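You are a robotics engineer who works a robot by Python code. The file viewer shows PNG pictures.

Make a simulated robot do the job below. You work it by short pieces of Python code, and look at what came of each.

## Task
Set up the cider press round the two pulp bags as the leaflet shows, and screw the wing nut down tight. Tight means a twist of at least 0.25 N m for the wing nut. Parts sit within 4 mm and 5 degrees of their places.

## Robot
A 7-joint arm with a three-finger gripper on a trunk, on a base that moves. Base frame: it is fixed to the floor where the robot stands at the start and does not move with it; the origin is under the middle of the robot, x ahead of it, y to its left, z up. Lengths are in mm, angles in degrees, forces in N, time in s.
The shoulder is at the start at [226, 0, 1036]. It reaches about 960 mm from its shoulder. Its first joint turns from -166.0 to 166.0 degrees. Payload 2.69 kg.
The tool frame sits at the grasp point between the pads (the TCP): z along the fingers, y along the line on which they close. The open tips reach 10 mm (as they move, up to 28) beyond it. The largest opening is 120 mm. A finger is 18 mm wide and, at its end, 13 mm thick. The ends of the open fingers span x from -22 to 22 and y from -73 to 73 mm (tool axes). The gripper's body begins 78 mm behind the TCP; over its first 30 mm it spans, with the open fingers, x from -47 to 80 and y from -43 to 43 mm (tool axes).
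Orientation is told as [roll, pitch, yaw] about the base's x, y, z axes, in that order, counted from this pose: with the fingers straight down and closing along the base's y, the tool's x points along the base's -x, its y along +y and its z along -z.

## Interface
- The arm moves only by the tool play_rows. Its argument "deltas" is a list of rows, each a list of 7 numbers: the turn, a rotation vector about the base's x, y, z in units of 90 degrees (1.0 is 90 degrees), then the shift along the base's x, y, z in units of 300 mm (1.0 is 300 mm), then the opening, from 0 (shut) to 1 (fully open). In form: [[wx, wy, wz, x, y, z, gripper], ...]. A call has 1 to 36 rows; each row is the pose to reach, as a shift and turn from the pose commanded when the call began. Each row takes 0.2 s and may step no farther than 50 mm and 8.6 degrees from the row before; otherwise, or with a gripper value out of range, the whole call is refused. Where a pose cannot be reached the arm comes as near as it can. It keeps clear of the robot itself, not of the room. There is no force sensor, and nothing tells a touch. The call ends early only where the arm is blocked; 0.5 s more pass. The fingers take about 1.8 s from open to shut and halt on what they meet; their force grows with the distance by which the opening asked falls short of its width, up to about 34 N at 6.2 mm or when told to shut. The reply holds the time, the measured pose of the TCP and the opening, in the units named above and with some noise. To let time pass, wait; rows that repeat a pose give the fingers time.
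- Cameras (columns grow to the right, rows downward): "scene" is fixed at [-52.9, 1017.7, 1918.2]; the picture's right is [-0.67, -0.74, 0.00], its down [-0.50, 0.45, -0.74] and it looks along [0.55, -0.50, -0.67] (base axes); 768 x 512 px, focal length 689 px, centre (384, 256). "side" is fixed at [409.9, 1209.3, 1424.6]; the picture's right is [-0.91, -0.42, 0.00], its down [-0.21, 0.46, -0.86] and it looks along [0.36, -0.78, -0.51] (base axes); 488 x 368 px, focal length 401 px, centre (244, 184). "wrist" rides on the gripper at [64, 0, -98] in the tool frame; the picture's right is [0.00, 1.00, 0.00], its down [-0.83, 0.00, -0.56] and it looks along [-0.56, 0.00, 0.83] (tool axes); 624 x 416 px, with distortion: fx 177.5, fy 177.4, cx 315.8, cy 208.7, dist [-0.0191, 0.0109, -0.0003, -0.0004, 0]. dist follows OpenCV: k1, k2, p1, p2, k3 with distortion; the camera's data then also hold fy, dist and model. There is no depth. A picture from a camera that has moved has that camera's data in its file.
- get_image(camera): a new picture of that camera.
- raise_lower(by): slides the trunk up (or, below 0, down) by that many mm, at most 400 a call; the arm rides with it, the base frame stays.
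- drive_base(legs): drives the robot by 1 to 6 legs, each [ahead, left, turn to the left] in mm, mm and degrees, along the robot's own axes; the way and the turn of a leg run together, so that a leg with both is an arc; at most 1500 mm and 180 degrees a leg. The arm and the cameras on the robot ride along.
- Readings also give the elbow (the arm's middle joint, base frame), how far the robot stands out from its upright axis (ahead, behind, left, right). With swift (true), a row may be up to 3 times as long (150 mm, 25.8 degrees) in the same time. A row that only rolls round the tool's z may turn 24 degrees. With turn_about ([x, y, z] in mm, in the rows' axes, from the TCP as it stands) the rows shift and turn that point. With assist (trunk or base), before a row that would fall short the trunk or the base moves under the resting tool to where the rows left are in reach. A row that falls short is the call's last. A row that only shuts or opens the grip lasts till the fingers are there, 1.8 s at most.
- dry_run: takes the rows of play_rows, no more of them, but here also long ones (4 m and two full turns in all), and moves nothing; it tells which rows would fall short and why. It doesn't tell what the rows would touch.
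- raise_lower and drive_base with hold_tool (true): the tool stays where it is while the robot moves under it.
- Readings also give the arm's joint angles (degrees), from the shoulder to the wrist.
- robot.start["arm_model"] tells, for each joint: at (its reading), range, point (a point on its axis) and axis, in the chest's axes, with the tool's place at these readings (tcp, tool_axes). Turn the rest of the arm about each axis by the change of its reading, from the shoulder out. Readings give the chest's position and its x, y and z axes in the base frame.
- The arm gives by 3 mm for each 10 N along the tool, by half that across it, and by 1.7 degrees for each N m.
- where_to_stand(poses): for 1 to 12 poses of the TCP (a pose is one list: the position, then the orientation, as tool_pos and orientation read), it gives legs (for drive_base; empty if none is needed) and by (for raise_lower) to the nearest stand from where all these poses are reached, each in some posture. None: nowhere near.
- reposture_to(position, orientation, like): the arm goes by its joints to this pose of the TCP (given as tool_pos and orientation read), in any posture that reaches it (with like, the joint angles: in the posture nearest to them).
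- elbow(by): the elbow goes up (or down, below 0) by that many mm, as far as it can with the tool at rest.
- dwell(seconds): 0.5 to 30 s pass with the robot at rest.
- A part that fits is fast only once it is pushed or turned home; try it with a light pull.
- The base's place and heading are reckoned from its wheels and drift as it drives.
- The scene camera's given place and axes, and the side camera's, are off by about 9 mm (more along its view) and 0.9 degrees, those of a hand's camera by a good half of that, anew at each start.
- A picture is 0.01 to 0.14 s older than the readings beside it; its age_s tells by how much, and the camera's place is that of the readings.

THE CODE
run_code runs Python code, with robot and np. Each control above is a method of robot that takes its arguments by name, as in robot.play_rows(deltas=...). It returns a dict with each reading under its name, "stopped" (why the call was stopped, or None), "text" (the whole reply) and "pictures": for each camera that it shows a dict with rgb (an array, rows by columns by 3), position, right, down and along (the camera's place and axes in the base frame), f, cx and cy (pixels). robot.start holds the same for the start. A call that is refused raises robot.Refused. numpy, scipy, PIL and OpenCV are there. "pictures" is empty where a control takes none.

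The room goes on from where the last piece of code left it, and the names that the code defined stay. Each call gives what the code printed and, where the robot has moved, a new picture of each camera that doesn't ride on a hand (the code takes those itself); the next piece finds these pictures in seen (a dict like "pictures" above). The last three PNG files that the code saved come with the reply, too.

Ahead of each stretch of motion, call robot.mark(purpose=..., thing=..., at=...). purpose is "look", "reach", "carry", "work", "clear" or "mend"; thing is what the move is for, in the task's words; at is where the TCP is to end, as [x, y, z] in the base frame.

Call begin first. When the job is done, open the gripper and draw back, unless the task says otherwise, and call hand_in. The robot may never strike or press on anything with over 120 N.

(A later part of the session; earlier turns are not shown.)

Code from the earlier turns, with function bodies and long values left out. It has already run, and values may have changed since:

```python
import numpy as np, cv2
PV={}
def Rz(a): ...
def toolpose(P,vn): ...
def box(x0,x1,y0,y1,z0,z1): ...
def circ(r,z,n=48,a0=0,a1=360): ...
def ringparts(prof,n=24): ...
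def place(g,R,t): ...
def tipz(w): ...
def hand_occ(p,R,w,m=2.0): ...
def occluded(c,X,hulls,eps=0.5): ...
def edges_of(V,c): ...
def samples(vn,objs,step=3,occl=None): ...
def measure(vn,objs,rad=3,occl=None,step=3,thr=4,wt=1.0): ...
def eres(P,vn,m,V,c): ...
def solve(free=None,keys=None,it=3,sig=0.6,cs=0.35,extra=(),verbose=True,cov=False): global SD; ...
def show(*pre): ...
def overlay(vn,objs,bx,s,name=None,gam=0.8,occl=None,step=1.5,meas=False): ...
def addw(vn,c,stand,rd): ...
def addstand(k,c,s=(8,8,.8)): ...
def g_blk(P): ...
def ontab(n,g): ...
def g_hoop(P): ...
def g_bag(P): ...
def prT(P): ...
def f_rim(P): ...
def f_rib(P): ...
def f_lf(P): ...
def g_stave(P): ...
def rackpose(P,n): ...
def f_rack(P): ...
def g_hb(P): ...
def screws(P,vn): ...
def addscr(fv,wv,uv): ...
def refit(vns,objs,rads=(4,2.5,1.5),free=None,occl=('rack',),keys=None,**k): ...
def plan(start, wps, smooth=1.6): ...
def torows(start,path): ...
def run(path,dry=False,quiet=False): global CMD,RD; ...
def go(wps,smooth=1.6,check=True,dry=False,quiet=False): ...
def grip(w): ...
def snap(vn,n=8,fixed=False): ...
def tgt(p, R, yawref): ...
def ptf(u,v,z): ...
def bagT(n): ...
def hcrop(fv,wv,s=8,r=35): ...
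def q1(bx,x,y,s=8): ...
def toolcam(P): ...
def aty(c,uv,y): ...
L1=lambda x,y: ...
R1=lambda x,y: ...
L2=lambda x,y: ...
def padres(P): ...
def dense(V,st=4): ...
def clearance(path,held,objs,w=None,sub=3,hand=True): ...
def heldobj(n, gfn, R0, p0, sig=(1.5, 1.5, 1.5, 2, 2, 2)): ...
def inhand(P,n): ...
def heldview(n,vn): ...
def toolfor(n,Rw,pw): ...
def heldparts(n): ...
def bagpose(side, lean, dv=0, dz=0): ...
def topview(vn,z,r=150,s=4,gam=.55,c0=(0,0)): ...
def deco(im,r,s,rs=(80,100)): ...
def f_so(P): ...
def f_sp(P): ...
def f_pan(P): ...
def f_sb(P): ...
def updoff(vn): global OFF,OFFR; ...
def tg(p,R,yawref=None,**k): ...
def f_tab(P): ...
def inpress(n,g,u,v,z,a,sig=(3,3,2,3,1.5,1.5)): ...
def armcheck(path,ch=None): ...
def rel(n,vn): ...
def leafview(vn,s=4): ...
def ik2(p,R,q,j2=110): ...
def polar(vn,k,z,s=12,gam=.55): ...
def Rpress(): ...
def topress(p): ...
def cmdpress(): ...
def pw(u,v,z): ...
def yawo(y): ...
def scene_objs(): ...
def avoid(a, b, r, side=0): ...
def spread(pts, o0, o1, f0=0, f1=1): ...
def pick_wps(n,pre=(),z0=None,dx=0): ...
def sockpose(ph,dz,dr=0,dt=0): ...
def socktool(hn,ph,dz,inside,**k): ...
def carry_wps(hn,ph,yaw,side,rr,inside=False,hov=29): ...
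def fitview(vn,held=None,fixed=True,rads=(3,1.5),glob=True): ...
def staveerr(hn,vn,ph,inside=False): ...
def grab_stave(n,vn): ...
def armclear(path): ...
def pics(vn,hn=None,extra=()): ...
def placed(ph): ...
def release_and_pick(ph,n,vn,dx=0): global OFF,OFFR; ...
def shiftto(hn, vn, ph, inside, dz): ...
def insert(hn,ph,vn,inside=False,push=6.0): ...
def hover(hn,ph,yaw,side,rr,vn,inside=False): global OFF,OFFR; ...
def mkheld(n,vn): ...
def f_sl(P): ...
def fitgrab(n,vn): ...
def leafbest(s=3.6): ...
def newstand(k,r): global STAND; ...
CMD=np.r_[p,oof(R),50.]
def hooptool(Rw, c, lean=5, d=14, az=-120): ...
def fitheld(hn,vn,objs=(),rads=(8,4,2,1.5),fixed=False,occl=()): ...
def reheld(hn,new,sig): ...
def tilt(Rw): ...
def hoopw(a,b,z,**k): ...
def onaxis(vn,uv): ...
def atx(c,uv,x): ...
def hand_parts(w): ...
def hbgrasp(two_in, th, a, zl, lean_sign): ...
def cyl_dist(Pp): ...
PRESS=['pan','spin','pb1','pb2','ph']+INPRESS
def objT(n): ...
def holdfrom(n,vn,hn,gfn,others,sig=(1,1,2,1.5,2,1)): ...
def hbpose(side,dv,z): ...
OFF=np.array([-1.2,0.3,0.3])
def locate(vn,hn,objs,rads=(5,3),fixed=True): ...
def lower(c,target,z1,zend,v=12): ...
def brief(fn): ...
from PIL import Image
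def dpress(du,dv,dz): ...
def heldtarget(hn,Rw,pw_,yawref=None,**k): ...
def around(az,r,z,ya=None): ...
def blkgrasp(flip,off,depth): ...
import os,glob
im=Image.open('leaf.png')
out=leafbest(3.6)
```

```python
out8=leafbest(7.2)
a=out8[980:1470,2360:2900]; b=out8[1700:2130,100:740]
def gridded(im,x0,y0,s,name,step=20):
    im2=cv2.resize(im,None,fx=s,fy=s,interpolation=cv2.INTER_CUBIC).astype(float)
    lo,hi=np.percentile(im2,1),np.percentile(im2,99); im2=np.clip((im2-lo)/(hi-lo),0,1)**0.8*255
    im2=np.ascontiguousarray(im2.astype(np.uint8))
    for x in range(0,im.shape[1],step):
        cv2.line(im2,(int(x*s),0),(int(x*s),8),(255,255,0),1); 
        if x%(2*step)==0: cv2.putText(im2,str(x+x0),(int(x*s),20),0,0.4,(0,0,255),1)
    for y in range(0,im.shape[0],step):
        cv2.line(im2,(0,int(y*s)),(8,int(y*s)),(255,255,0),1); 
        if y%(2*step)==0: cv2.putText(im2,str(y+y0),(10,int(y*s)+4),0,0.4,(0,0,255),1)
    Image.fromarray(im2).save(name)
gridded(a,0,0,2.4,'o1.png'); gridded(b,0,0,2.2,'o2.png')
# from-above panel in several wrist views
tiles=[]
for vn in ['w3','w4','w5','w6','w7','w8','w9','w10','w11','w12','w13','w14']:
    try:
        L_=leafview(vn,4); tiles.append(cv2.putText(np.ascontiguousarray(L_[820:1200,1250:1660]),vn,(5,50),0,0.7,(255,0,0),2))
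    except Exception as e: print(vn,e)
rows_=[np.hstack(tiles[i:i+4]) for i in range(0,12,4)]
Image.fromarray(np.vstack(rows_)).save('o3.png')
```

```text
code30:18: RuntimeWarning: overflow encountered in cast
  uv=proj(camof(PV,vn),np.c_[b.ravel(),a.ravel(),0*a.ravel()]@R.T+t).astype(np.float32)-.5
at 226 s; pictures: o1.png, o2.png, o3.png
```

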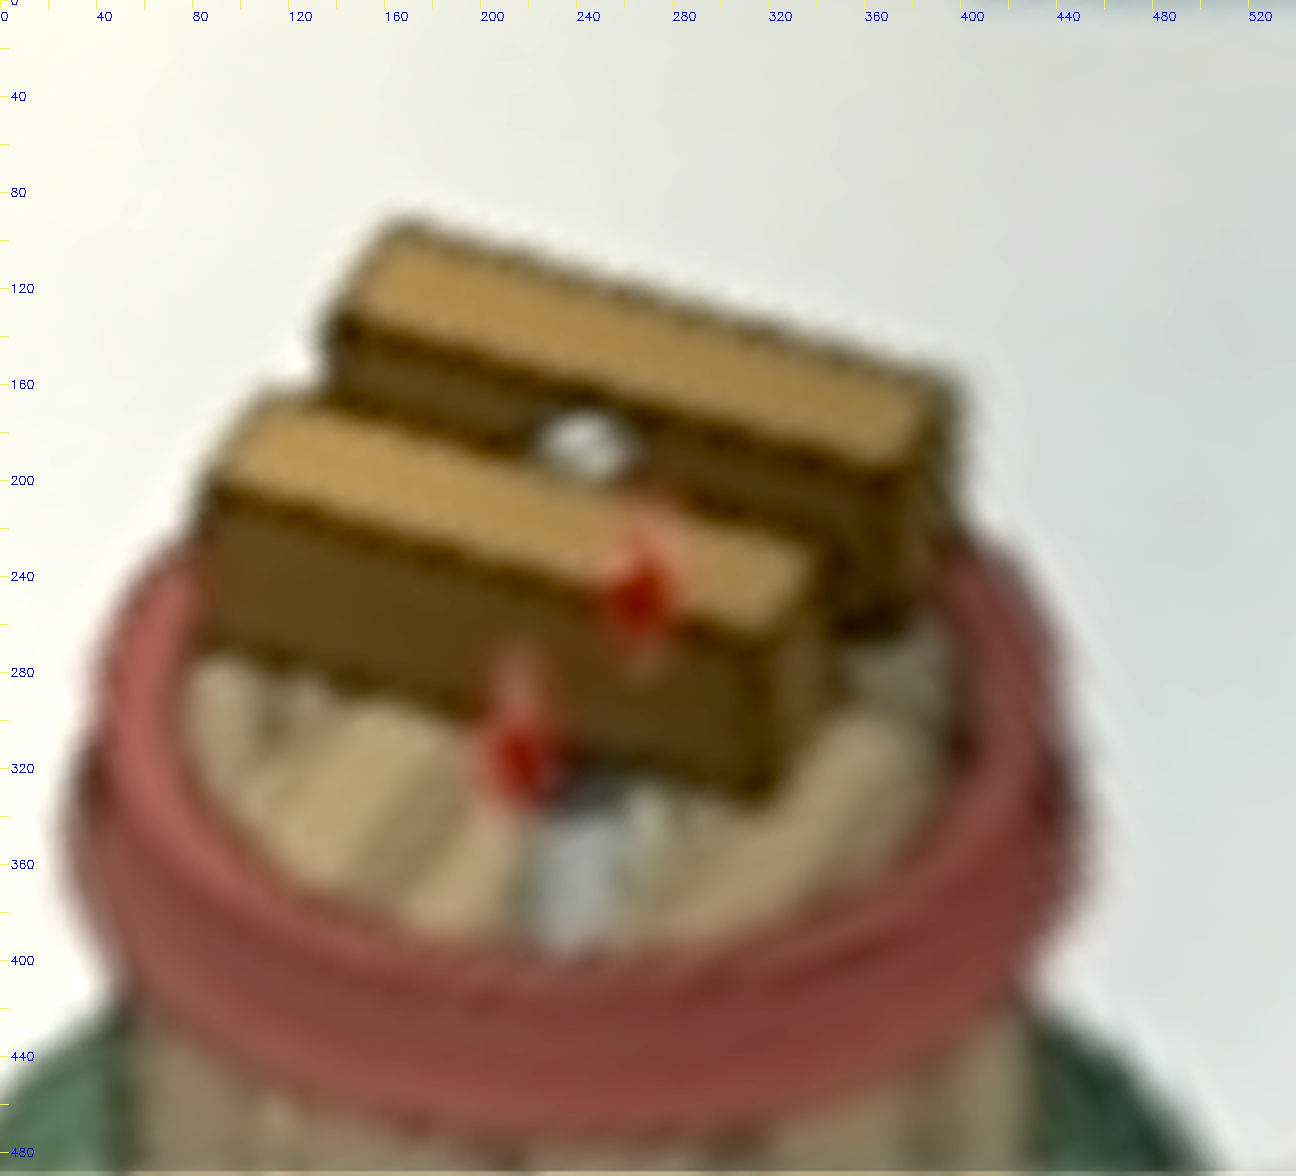

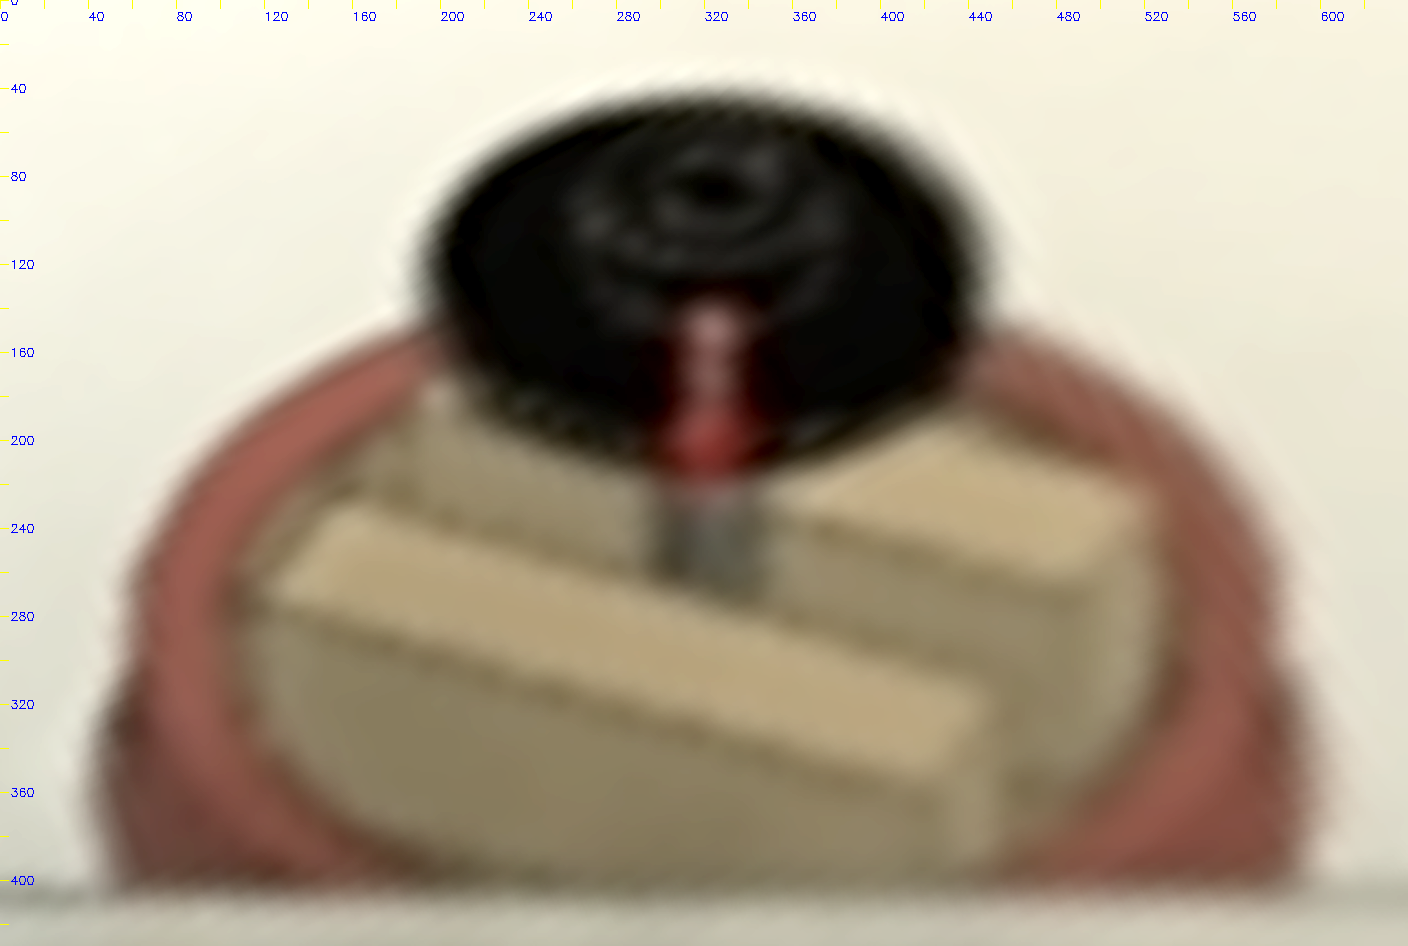

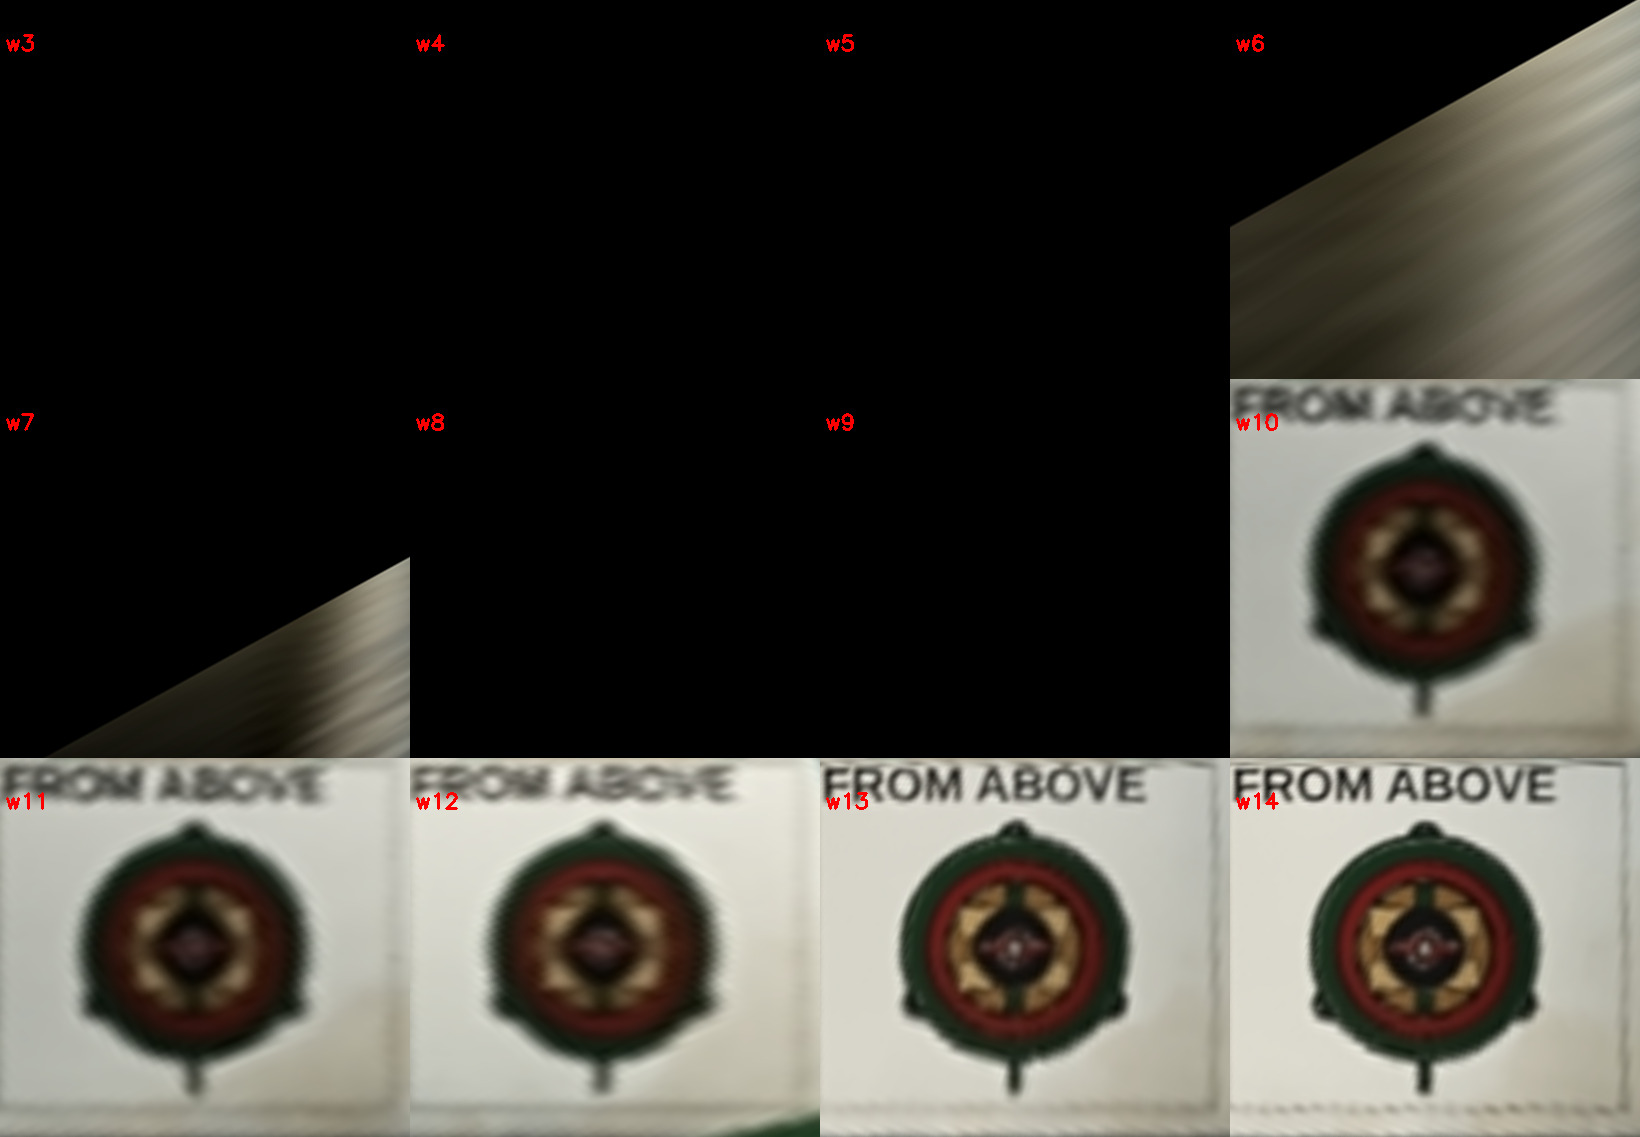

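```python
from scipy.ndimage import map_coordinates, gaussian_filter1d
from scipy.signal import find_peaks
def prof(im,x0,x1,y0,y1,slope):
    g=im.astype(float).mean(2); ys=np.arange(y0,y1,0.25); xs=np.arange(x0,x1,1.0)
    P_=np.mean([map_coordinates(g,[ys+slope*(x-x0),np.full_like(ys,x)],order=1) for x in xs],0)
    return ys,P_
import matplotlib; matplotlib.use('Agg'); import matplotlib.pyplot as plt
fig,ax=plt.subplots(2,2,figsize=(14,9))
ys,P_=prof(a,170,215,70,300,0.27); ax[0,0].plot(ys,P_); ax[0,1].plot(ys,np.gradient(P_))
ys,P_=prof(a,295,315,100,340,0.27); ax[0,0].plot(ys-0.27*125,P_); ax[0,1].plot(ys-0.27*125,np.gradient(P_))
ys,P_=prof(b,370,420,170,380,0.275); ax[1,0].plot(ys,P_); ax[1,1].plot(ys,np.gradient(P_))
ys,P_=prof(b,440,470,170,380,0.275); ax[1,0].plot(ys-70*.275,P_); ax[1,1].plot(ys-70*.275,np.gradient(P_))
for x in ax.ravel(): x.grid(True,which='both'); x.minorticks_on()
fig.savefig('o1.png',dpi=100)
L_=leafview('w14',10); gridded(L_[2230:2830,3310:3910],0,0,2,'o2.png')
```

```text
Traceback (most recent call last):
  File "code98", line 7, in <module>
    import matplotlib; matplotlib.use('Agg'); import matplotlib.pyplot as plt
    ^^^^^^^^^^^^^^^^^
ModuleNotFoundError: No module named 'matplotlib'
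at 226 s; pictures: none, as the robot has not moved
```

```python
def edges(ys,P_,off=0):
    g=np.gradient(gaussian_filter1d(P_,4)); h=np.gradient(g)
    up=[(round(ys[i]-off,1),round(g[i]*4,1)) for i in find_peaks(g,height=0.15)[0]]
    dn=[(round(ys[i]-off,1),round(g[i]*4,1)) for i in find_peaks(-g,height=0.15)[0]]
    mn=[round(ys[i]-off,1) for i in find_peaks(-gaussian_filter1d(P_,4),prominence=1.5)[0]]
    print('edges',[(float(x),float(y)) for x,y in sorted(up+dn)],'min',[float(m) for m in mn])
edges(*prof(a,170,215,70,300,0.27)); edges(*prof(a,295,315,100,340,0.27),0.27*125)
edges(*prof(b,370,420,170,380,0.275)); edges(*prof(b,440,470,170,380,0.275),70*.275)
L_=leafview('w14',10); gridded(L_[2230:2830,3310:3910],0,0,2,'o2.png')
```

```text
edges [(90.5, -8.6), (104.0, 2.0), (136.8, -5.0), (151.0, 1.4), (168.0, -1.3), (182.0, 5.1), (220.8, -4.8), (235.2, 1.1), (281.5, -0.6), (296.5, 3.0)] min [99.5, 146.2, 173.0, 230.8, 286.2]
edges [(77.2, 0.6), (92.8, -8.6), (106.8, 2.0), (137.8, -4.7), (153.2, 1.1), (170.2, -1.2), (184.0, 4.8), (222.2, -4.1), (238.2, 0.7), (300.2, 3.8)] min [102.2, 148.0, 175.0, 233.8, 288.0]
edges [(188.2, 2.8), (202.2, 3.0), (231.8, -3.0), (247.0, 0.8), (274.5, -0.7), (292.0, 2.2), (341.0, -2.2)] min [241.8, 281.0, 353.0]
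edges [(153.2, -1.1), (181.2, 2.9), (232.8, -2.2), (250.0, 0.6), (358.5, -0.6)] min [160.8, 244.5, 281.8, 331.5]
at 226 s; pictures: o2.png
```

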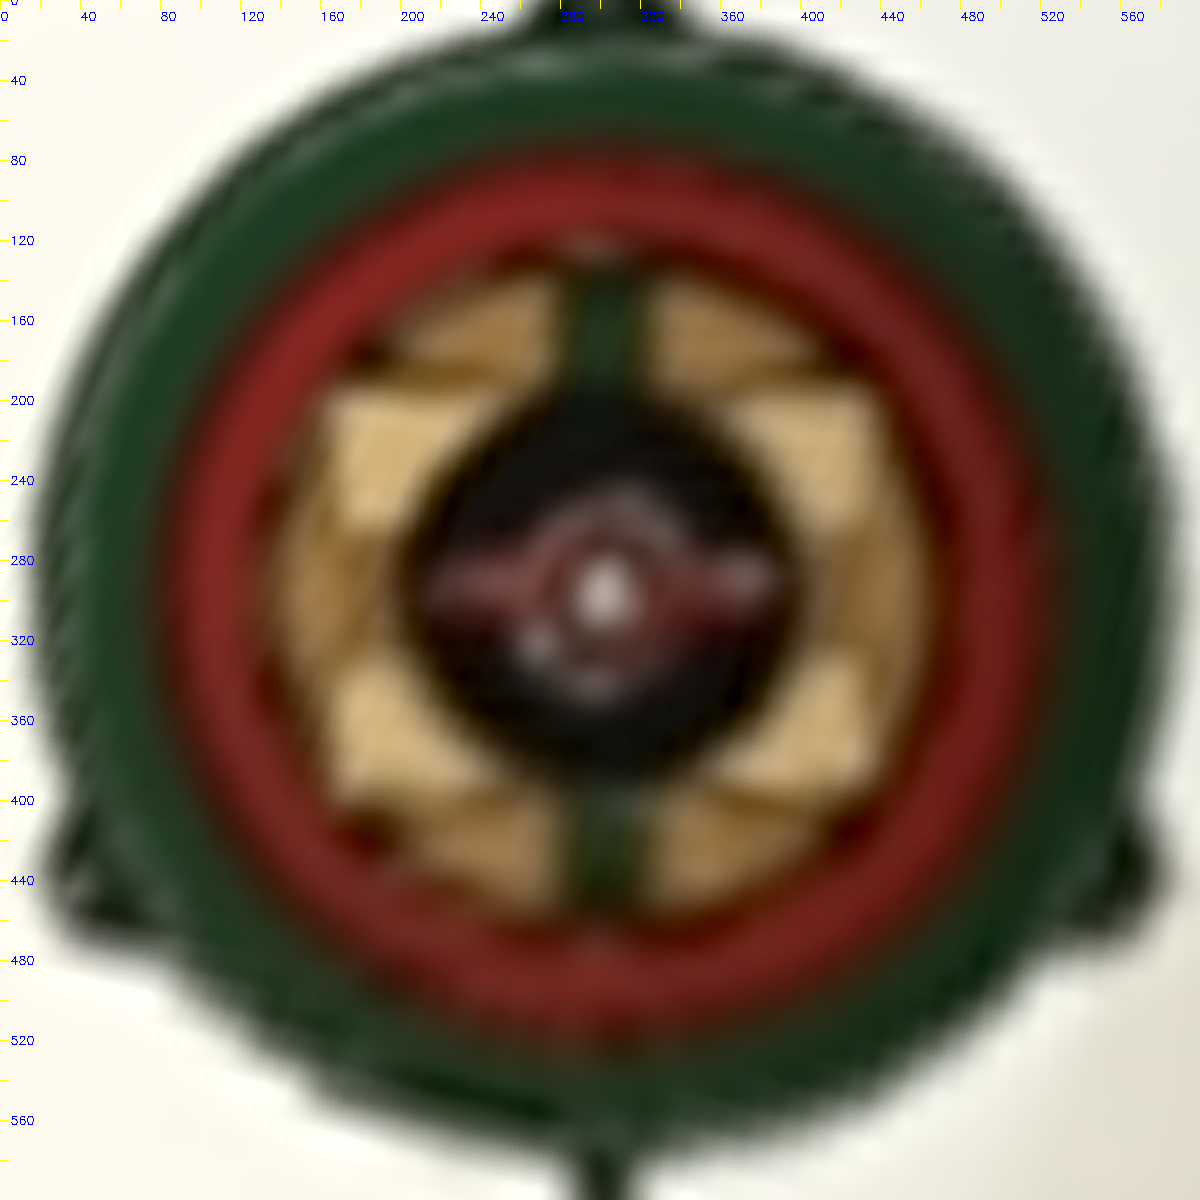

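```python
def blkpose(u,v,z,ya=90):
    return Rpress()@Rz(ya),ptf(u,v,z)
OFF=OFF*0.5
p0=CMD[:3].copy(); o0=CMD[3:6].copy()
wps=[dict(p=p0+np.array([0,0,45]),v=25),dict(p=p0+dpress(0,25,140),o=o0+[0,0,22])]
yr=-140
for u,v,z,ya in [(90,-190,985,48),(68,-85,1008,76),(52,-15,1006,90),(38,0,998,90),(35,0,992,90)]:
    R_,t_=blkpose(u,v,z,ya); q=heldtarget('Hk',R_,t_,yawref=yr); yr=q['o'][2]; wps.append(q)
wps[-1]['v']=8; wps[-2]['v']=20
print(wps[-1])
path=plan(CMD,wps); print(len(path))
print(clearance(path,heldparts('Hk'),PRESS+['k2'],w=34))
print(clearance(path[:-2],heldparts('Hk'),['spin','ph'],w=34))
R_,t_=blkpose(30.5,0,957.4); we=heldtarget('Hk',R_,t_,yawref=yr)
t_=run(np.vstack([path,np.r_[we['p'],we['o'],0]]),dry=True); print(t_); print(armclear(path))
print(clearance(np.vstack([path,np.r_[we['p'],we['o'],0]])[-2:],heldparts('Hk'),PRESS,w=38)) if 0 else None
```

```text
{'p': array([ 881.92,  318.84, 1039.58]), 'o': array([ -0.09,   0.37, -78.66]), 'v': 8}
19
{('held', 'k2'): (29.5, 2.3), ('hand', 'ph'): (28.6, 19.0), ('held', 'ph'): (9.3, 19.0), ('held', 'p300'): (12.8, 19.0), ('held', 'p330'): (13.0, 19.0), ('held', 'p0'): (21.8, 17.0), ('held', 'p270'): (17.1, 18.0), ('held', 'p30'): (13.2, 19.0), ('hand', 'spin'): (4.6, 17.0), ('held', 'p60'): (13.3, 19.0), ('held', 'spin'): (8.0, 19.0), ('held', 'p90'): (16.6, 19.0)}
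{('hand', 'ph'): (29.9, 12.0), ('held', 'ph'): (14.7, 12.7), ('hand', 'spin'): (4.6, 17.0), ('held', 'spin'): (15.5, 17.0)}
every row is in reach
((147, 18, [-43.0, -310.0, 1164.0]), [-15.0, 111.0, -81.0, 64.0, -74.0, 106.0, -8.0])
at 226 s; pictures: scene, side
```

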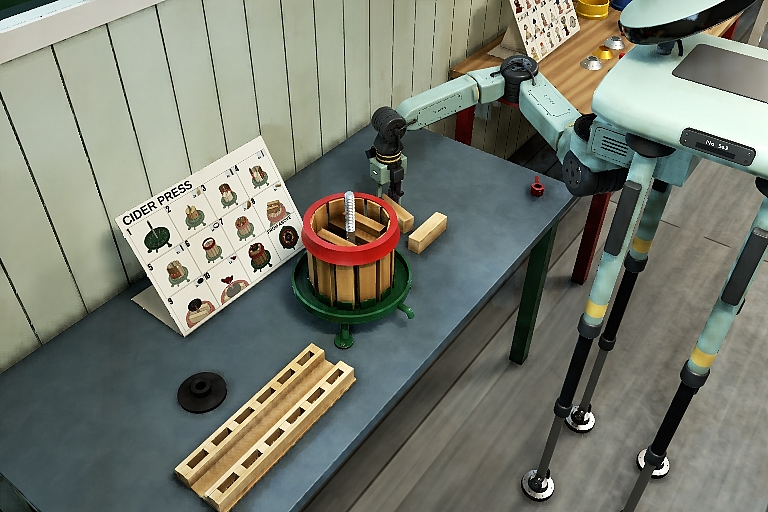

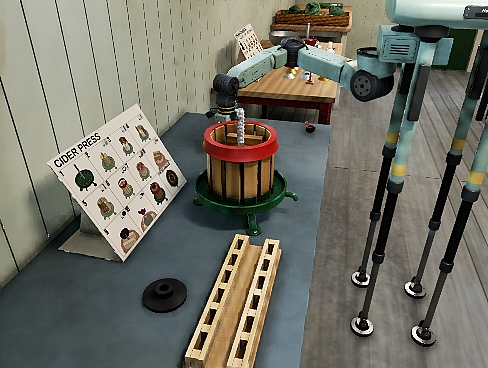

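```python
wps=[dict(p=p0+np.array([0,0,45]),v=25),dict(p=p0+dpress(0,25,145),o=o0+[0,0,22])]
yr=-140
for u,v,z,ya in [(92,-190,993,48),(76,-85,1008,76),(62,-6,1005,90),(44,3,998,90),(35,0,992,90)]:
    R_,t_=blkpose(u,v,z,ya); q=heldtarget('Hk',R_,t_,yawref=yr); yr=q['o'][2]; wps.append(q)
wps[-1]['v']=8; wps[-2]['v']=18
path=plan(CMD,wps); print(len(path))
print(clearance(path,heldparts('Hk'),['spin','ph','k2'],w=34))
t_=run(path,dry=True); print(t_); assert 'every row' in t_
robot.mark(purpose='carry',thing='first block',at=[float(x) for x in we['p']])
run(path)
snap('w69',fixed=True)
reheld('Hk','Hk1',(0.7,1.5,0.7,0.5,0.5,0.7))
locate('w69','Hk1',['ph','spin','q1','q2'])
overlay('w69',['Hk1@w69','ph','spin','q1','q2'],(110,60,470,330),4,name='o1.png')
```

```text
19
{('held', 'k2'): (29.4, 1.7), ('held', 'ph'): (9.3, 19.0), ('hand', 'spin'): (5.7, 19.0), ('held', 'spin'): (8.0, 19.0), ('hand', 'ph'): (28.6, 19.0)}
every row is in reach
t 230.6 cmd [ 881.9  318.8 1039.6   -0.1    0.4  -78.7    0. ] err [0.7 1.5 1.3] [-0.17 -0.02 -0.14] w 33.9 q [-15.5, 111.5, -81.9, 62.5, -73.8, 106.4, -8.2] ch 1027.2
part [ 35.85   2.1  993.17] tilt [-0.38 -0.03] yaw 90.04 off (array([-0.1 ,  2.54,  1.05]), array([-0.22, -0.01,  0.03]))
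Hk1 rx=-0.00(0.39) ry=-0.24(0.13) rz=0.01(0.08) x=0.45(0.09) y=-0.21(0.10) z=0.09(0.23)
w69 rx=-0.12(0.07) ry=-0.03(0.09) rz=0.05(0.09) x=0.46(0.17) y=0.83(0.11) z=-0.28(0.17)
at 231 s; pictures: scene, side, o1.png
```

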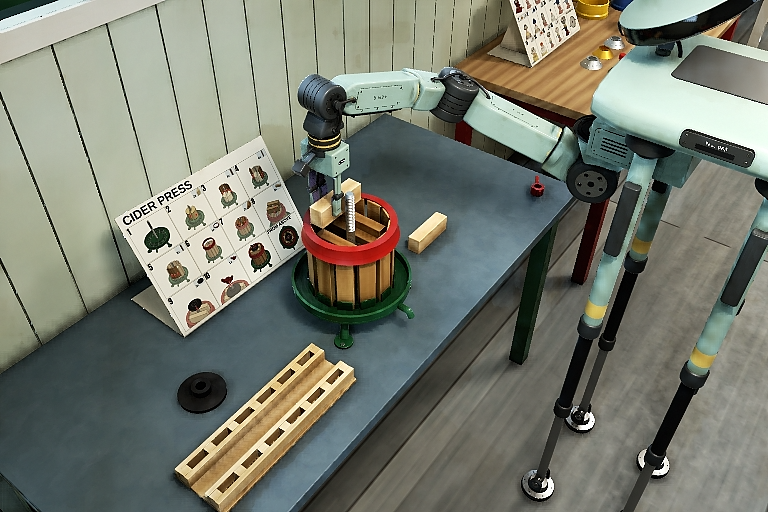

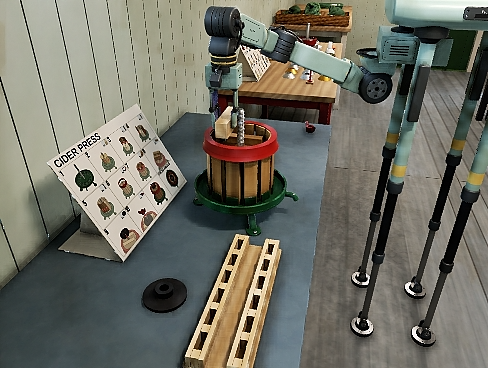

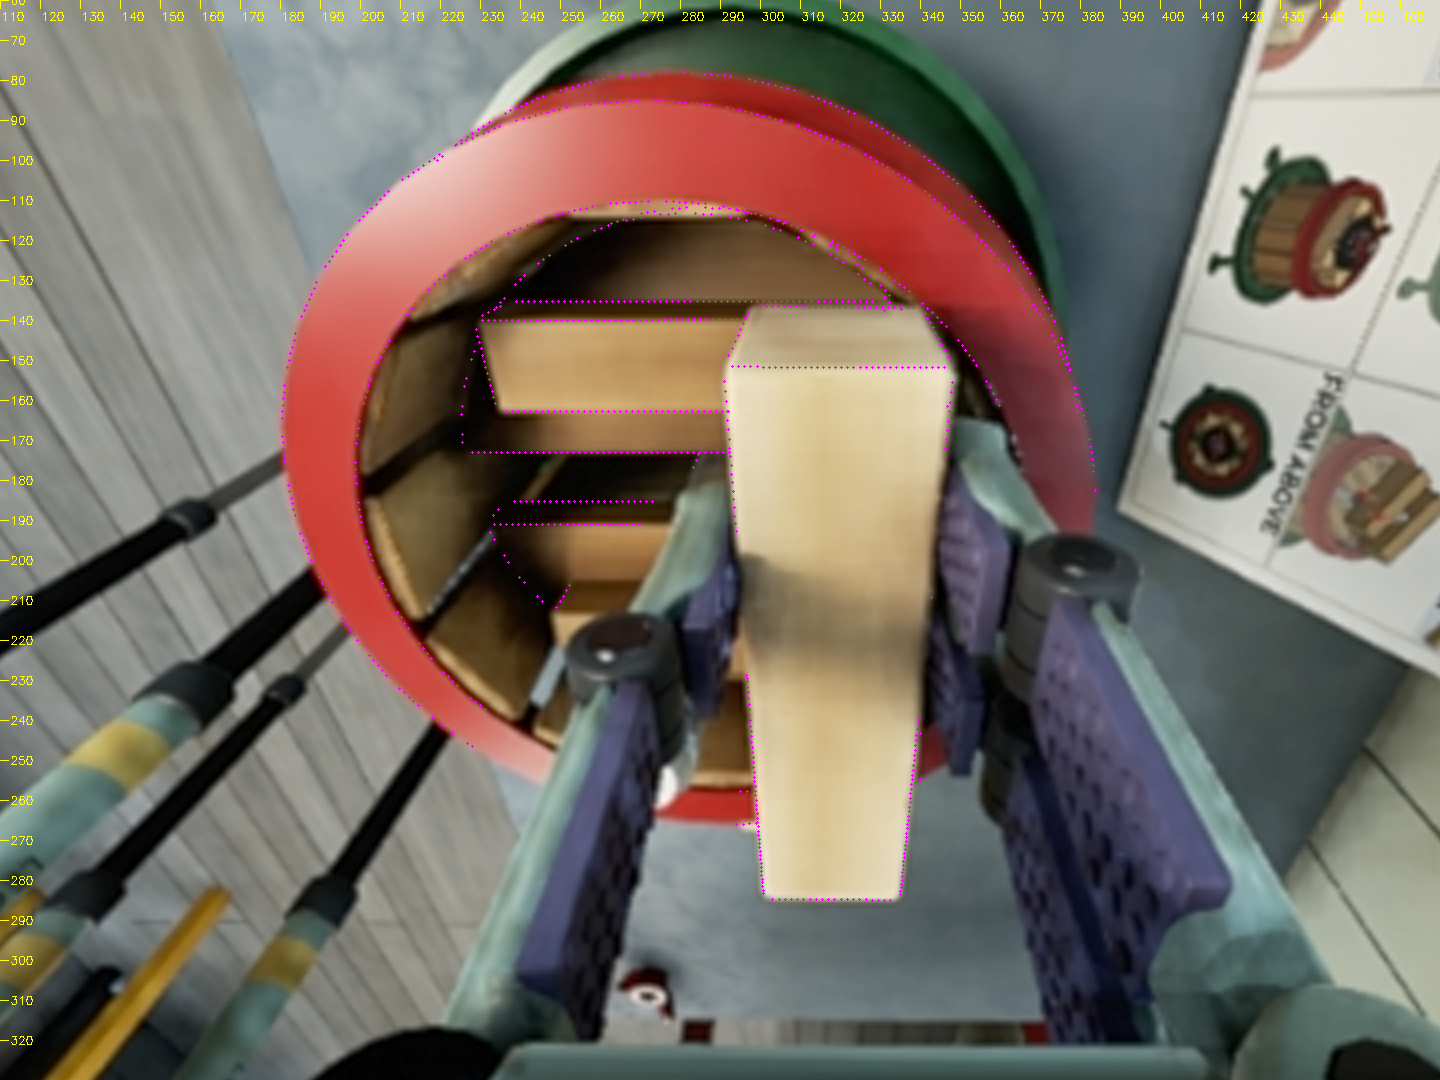

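```python
p0=CMD[:3].copy()
d=dpress(30.0-35.85,-2.0,0)
wps=[dict(p=p0+d*0.8+np.array([0,0,-2]),n=1),dict(p=p0+d+np.array([0,0,-5]),n=1),dict(p=p0+d+np.array([0,0,-20]),v=8),dict(p=p0+d+np.array([0,0,959.2-993.17]),v=7)]
path=plan(CMD,wps,smooth=1.0); print(len(path)); print(clearance(path,heldparts('Hk1'),PRESS,w=34))
run(path)
snap('w70',fixed=True)
reheld('Hk1','Hk2',(0.7,1.5,0.7,0.5,0.5,0.7))
locate('w70','Hk2',['ph','spin','q1','q2'])
overlay('w70',['Hk2@w70','ph','spin','q1','q2'],(110,60,470,330),4,name='o1.png')
```

```text
7
{('hand', 'spin'): (5.6, 6.7), ('hand', 'ph'): (4.5, 6.0), ('held', 'spin'): (3.2, 3.0), ('held', 'ph'): (3.2, 6.7), ('held', 'p330'): (10.6, 2.3), ('held', 'p0'): (28.2, 0.0), ('held', 'p30'): (11.5, 1.7), ('held', 'p60'): (2.3, 7.0), ('held', 'p300'): (2.0, 3.7), ('held', 'p270'): (17.3, 7.0), ('held', 'p90'): (14.3, 0.0), ('hand', 'p330'): (29.2, 7.0), ('hand', 'p0'): (18.8, 6.7), ('hand', 'p30'): (3.3, 7.0), ('hand', 'p60'): (9.5, 7.0), ('held', 'q1'): (1.8, 7.0), ('held', 'q2'): (2.8, 7.0), ('hand', 'q2'): (22.3, 7.0)}
t 232.2 cmd [ 876.6  315.7 1005.6   -0.1    0.4  -78.7    0. ] err [0.1 1.8 0.1] [-0.19  0.08 -0.14] w 33.9 q [-12.9, 109.0, -82.5, 68.8, -74.3, 103.3, -5.2] ch 1027.2
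part [ 29.78  -1.26 959.09] tilt [-0.3  -0.16] yaw 89.93 off (array([-0.07,  0.99,  0.65]), array([-0.27,  0.01, -0.07]))
Hk2 rx=-0.17(0.42) ry=0.13(0.16) rz=0.00(0.08) x=0.10(0.11) y=-0.01(0.10) z=-0.32(0.26)
w70 rx=-0.10(0.06) ry=-0.07(0.08) rz=0.02(0.08) x=0.76(0.10) y=-0.00(0.06) z=0.09(0.12)
at 232 s; pictures: scene, side, o1.png
```

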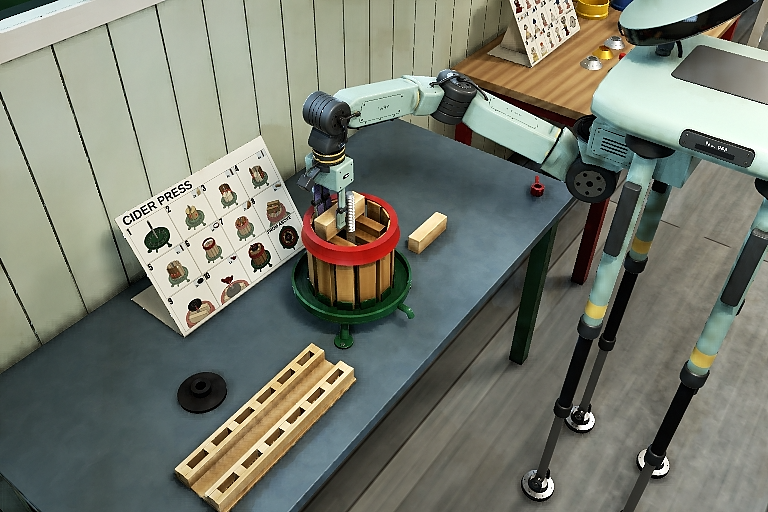

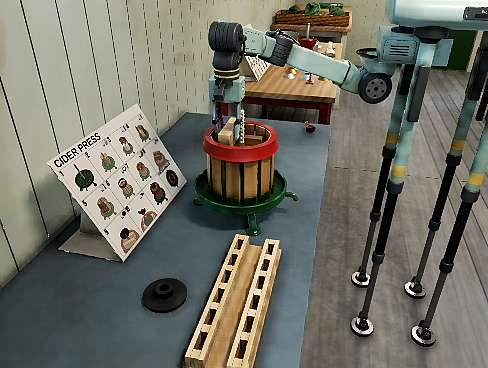

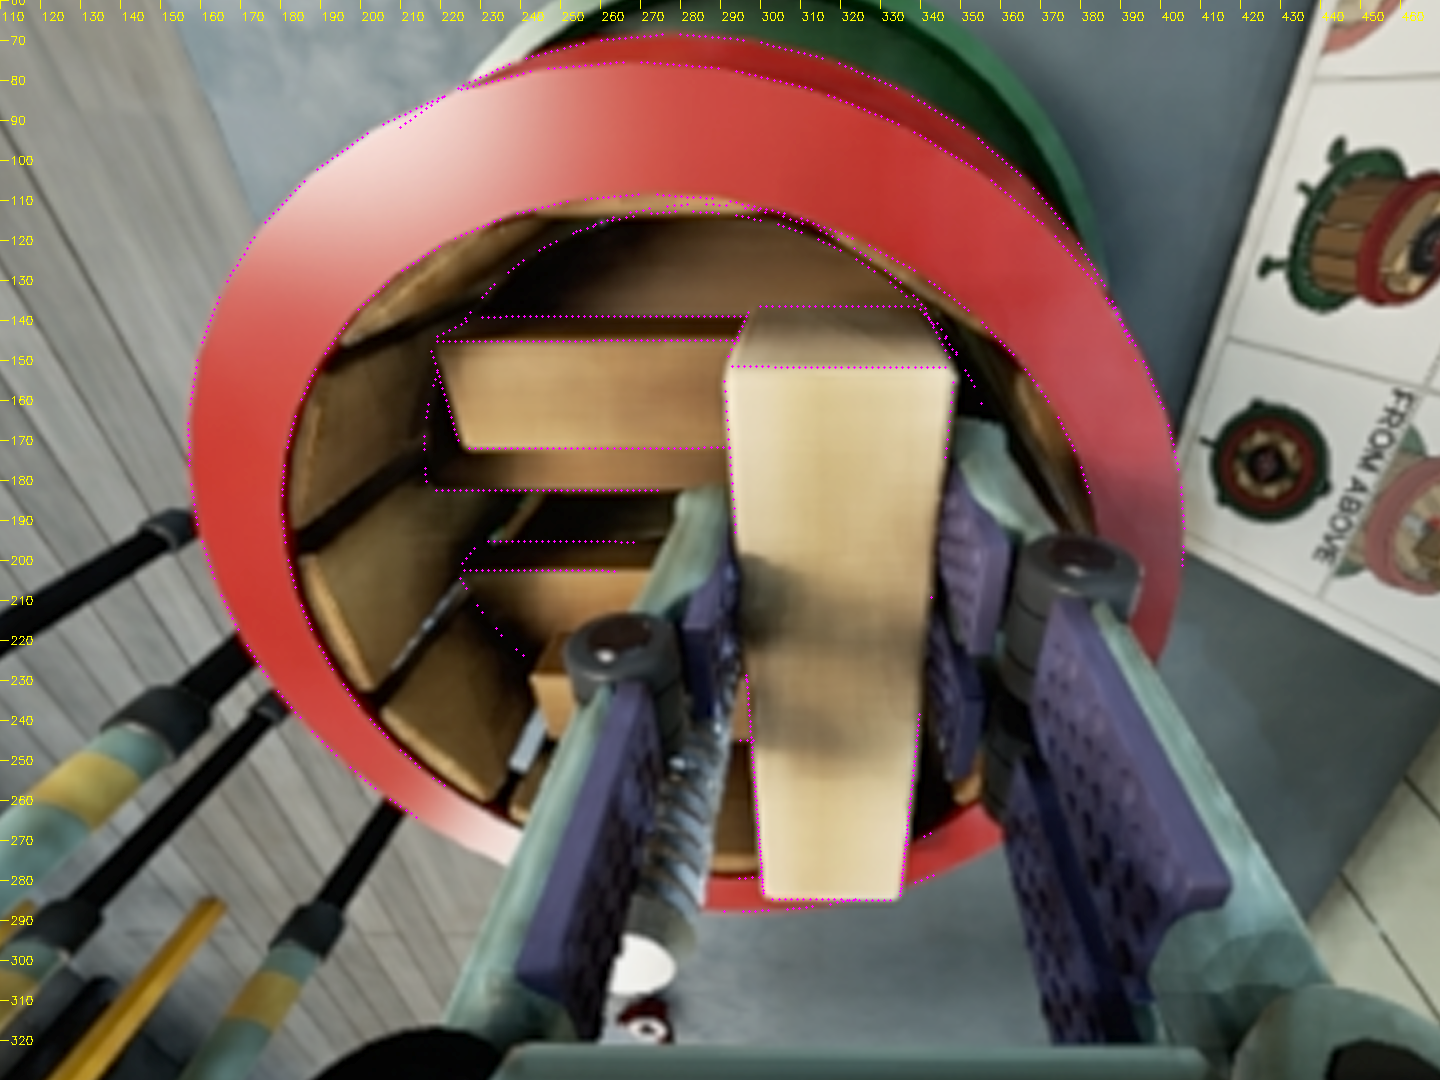

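```python
go([dict(p=CMD[:3]+dpress(0.3,0.9,-1.8),n=1)],smooth=0.5)
robot.mark(purpose='clear',thing='first block',at=[float(x) for x in CMD[:3]+np.array([0,0,40])])
grip(37.5)
snap('w71',fixed=True)
reheld('Hk2','Hk3',(1,2,2,2,2,3))
locate('w71','Hk3',['ph','spin','q1','q2'])
Rh,ph_=inhand(PV,'Hk3'); tp,tR=toolpose(PV,'w71'); c=topress(tp+tR@ph_); print(c)
inpress('r1',g_blk,c[0],c[1],c[2]-PV['pr.zf'],90,(1,1,1,1,0.7,0.7))
PRESS.append('r1')
pg_,Rg_=blkgrasp(1,38,19)
Rb,tb=objT('k2'); P2=tb+Rb@pg_; R2=Rb@Rg_
OFFk=OFF.copy(); OFF=OFF*0
w=tg(P2,R2); OFF=OFFk; print(w,topress(P2))
p0=CMD[:3].copy(); o0=CMD[3:6].copy()
wps=[dict(p=p0+dpress(0,0.5,14),v=14),dict(p=p0+dpress(2,3,32),v=20),dict(p=p0+dpress(30,0,46),v=30),dict(p=p0+dpress(40,-60,45),g=42),
     dict(p=p0+dpress(15,-190,25),g=50),dict(p=w['p']+dpress(0,8,125),o=w['o'],g=58),dict(p=w['p']+[0,0,60],o=w['o'],g=58,v=35)]
path=plan(CMD,wps)
print(len(path)); print(clearance(path,[],PRESS+['k2'])); print(clearance(path[8:],[],['spin','ph','pan']) if 0 else '')
print(run(np.vstack([path,np.r_[w['p'],w['o'],50]]),dry=True))
print(armclear(path))
```

```text
t 232.8 cmd [ 876.7  316.7 1003.8   -0.1    0.4  -78.7    0. ] err [0.8 1.1 2. ] [-0.27 -0.04 -0.14] w 33.9 q [-13.2, 109.0, -82.7, 68.5, -74.5, 103.3, -5.3] ch 1027.2
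t 233.6 cmd [ 876.7  316.7 1003.8   -0.1    0.4  -78.7   37.5] err [-0.5  1.4  0.8] [-0.01  0.21 -0.14] w 37.2 q [-13.1, 108.8, -82.6, 68.6, -74.4, 103.1, -5.3] ch 1027.2
part [ 29.98   0.45 958.03] tilt [-0.48 -0.66] yaw 90.03 off (array([-0.49,  1.76,  0.44]), array([-0.16,  0.21, -0.02]))
Hk3 rx=-0.66(0.52) ry=-0.34(0.14) rz=-0.05(0.08) x=0.12(0.09) y=-0.30(0.10) z=-0.87(0.24)
w71 rx=-0.15(0.06) ry=-0.05(0.08) rz=0.01(0.09) x=0.57(0.10) y=-0.27(0.06) z=-0.52(0.12)
[ 29.98   0.45 958.03]
{'p': array([885.32,  31.15, 790.58]), 'o': array([  0.23,   0.12, -78.67])} [ -16.94 -256.48  790.58]
15
{('hand', 'spin'): (5.7, 0.0), ('hand', 'ph'): (3.6, 0.0), ('hand', 'q2'): (20.0, 0.0), ('hand', 'r1'): (-0.9, 2.3), ('hand', 'p330'): (25.6, 2.7), ('hand', 'p0'): (17.1, 0.3), ('hand', 'p30'): (2.5, 0.0), ('hand', 'p60'): (9.6, 1.3), ('hand', 'p300'): (28.0, 7.7), ('hand', 'p270'): (28.6, 7.7)}

every row is in reach
((122, 0, [-37.0, -319.0, 1149.0]), [37.0, 95.0, -82.0, 127.0, -82.0, 93.0, -0.0])
at 234 s; pictures: scene, side
```

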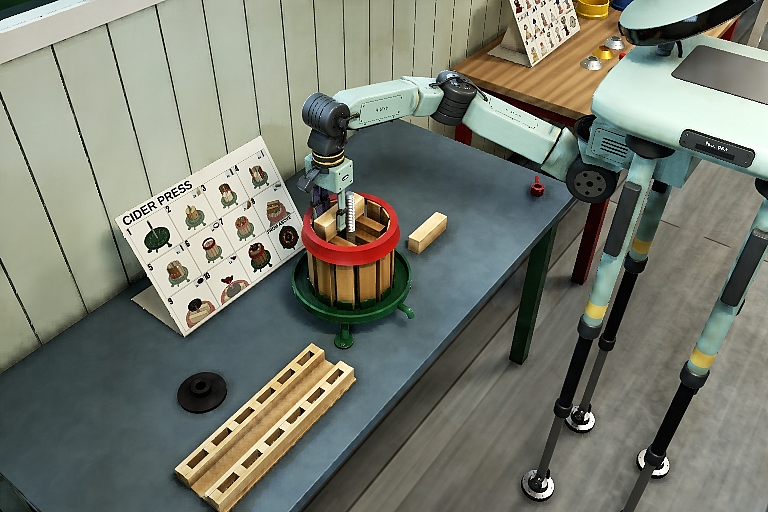

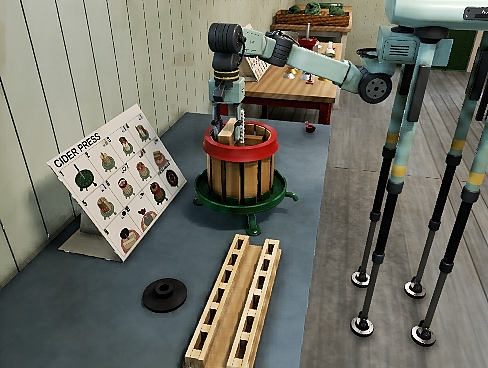

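```python
wps=[dict(p=p0+dpress(0,0.3,14),v=14),dict(p=p0+dpress(0,1,38),v=16),dict(p=p0+dpress(30,0,50),v=28),dict(p=p0+dpress(42,-60,46),g=42),
     dict(p=p0+dpress(15,-190,25),g=50),dict(p=w['p']+dpress(0,8,125),o=w['o'],g=58),dict(p=w['p']+[0,0,60],o=w['o'],g=58,v=35)]
path=plan(CMD,wps)
cl=clearance(path,[],PRESS+['k2']); print(len(path),cl)
assert cl[('hand','r1')][0]>0.8 and cl[('hand','spin')][0]>4
run(path[:3])
robot.mark(purpose='reach',thing='second block',at=[float(x) for x in w['p']])
run(path[3:])
snap('w72',fixed=True)
for rad in (6,3,2):
    measure('w72',['k2'],rad=rad)
    solve(free=['k2.x','k2.y','k2.a'],keys=[('w72','k2')],verbose=False)
show('k2'); print(updoff('w72'))
overlay('w72',['k2'],(130,60,480,320),4,name='o1.png')
```

```text
15 {('hand', 'spin'): (5.7, 0.0), ('hand', 'ph'): (3.6, 0.0), ('hand', 'q2'): (20.0, 0.0), ('hand', 'r1'): (1.7, 2.3), ('hand', 'p330'): (27.8, 0.0), ('hand', 'p0'): (17.1, 0.3), ('hand', 'p30'): (2.5, 0.0), ('hand', 'p60'): (9.9, 1.3), ('hand', 'p300'): (28.4, 8.3), ('hand', 'p270'): (29.3, 8.0)}
t 234.7 cmd [ 878.2  317.7 1035.9   -0.1    0.4  -78.7   37.5] err [0.7 1.  1.4] [-0.23  0.27 -0.13] w 37.2 q [-14.8, 111.3, -81.7, 64.0, -73.4, 106.0, -7.3] ch 1027.2
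t 237.4 cmd [885.3  31.2 850.6   0.2   0.1 -78.7  58. ] err [-0.5  1.3 -1.6] [ 0.04  0.25 -0.02] w 57.9 q [37.1, 97.3, -84.5, 126.6, -80.8, 89.8, -0.4] ch 1030.0
k2 x=883.39(0.10) y=-8.93(0.17) a=101.18(0.13)
(array([-1.66,  1.3 , -0.58]), array([0.06, 0.25, 0.05]))
at 237 s; pictures: scene, side, o1.png
```

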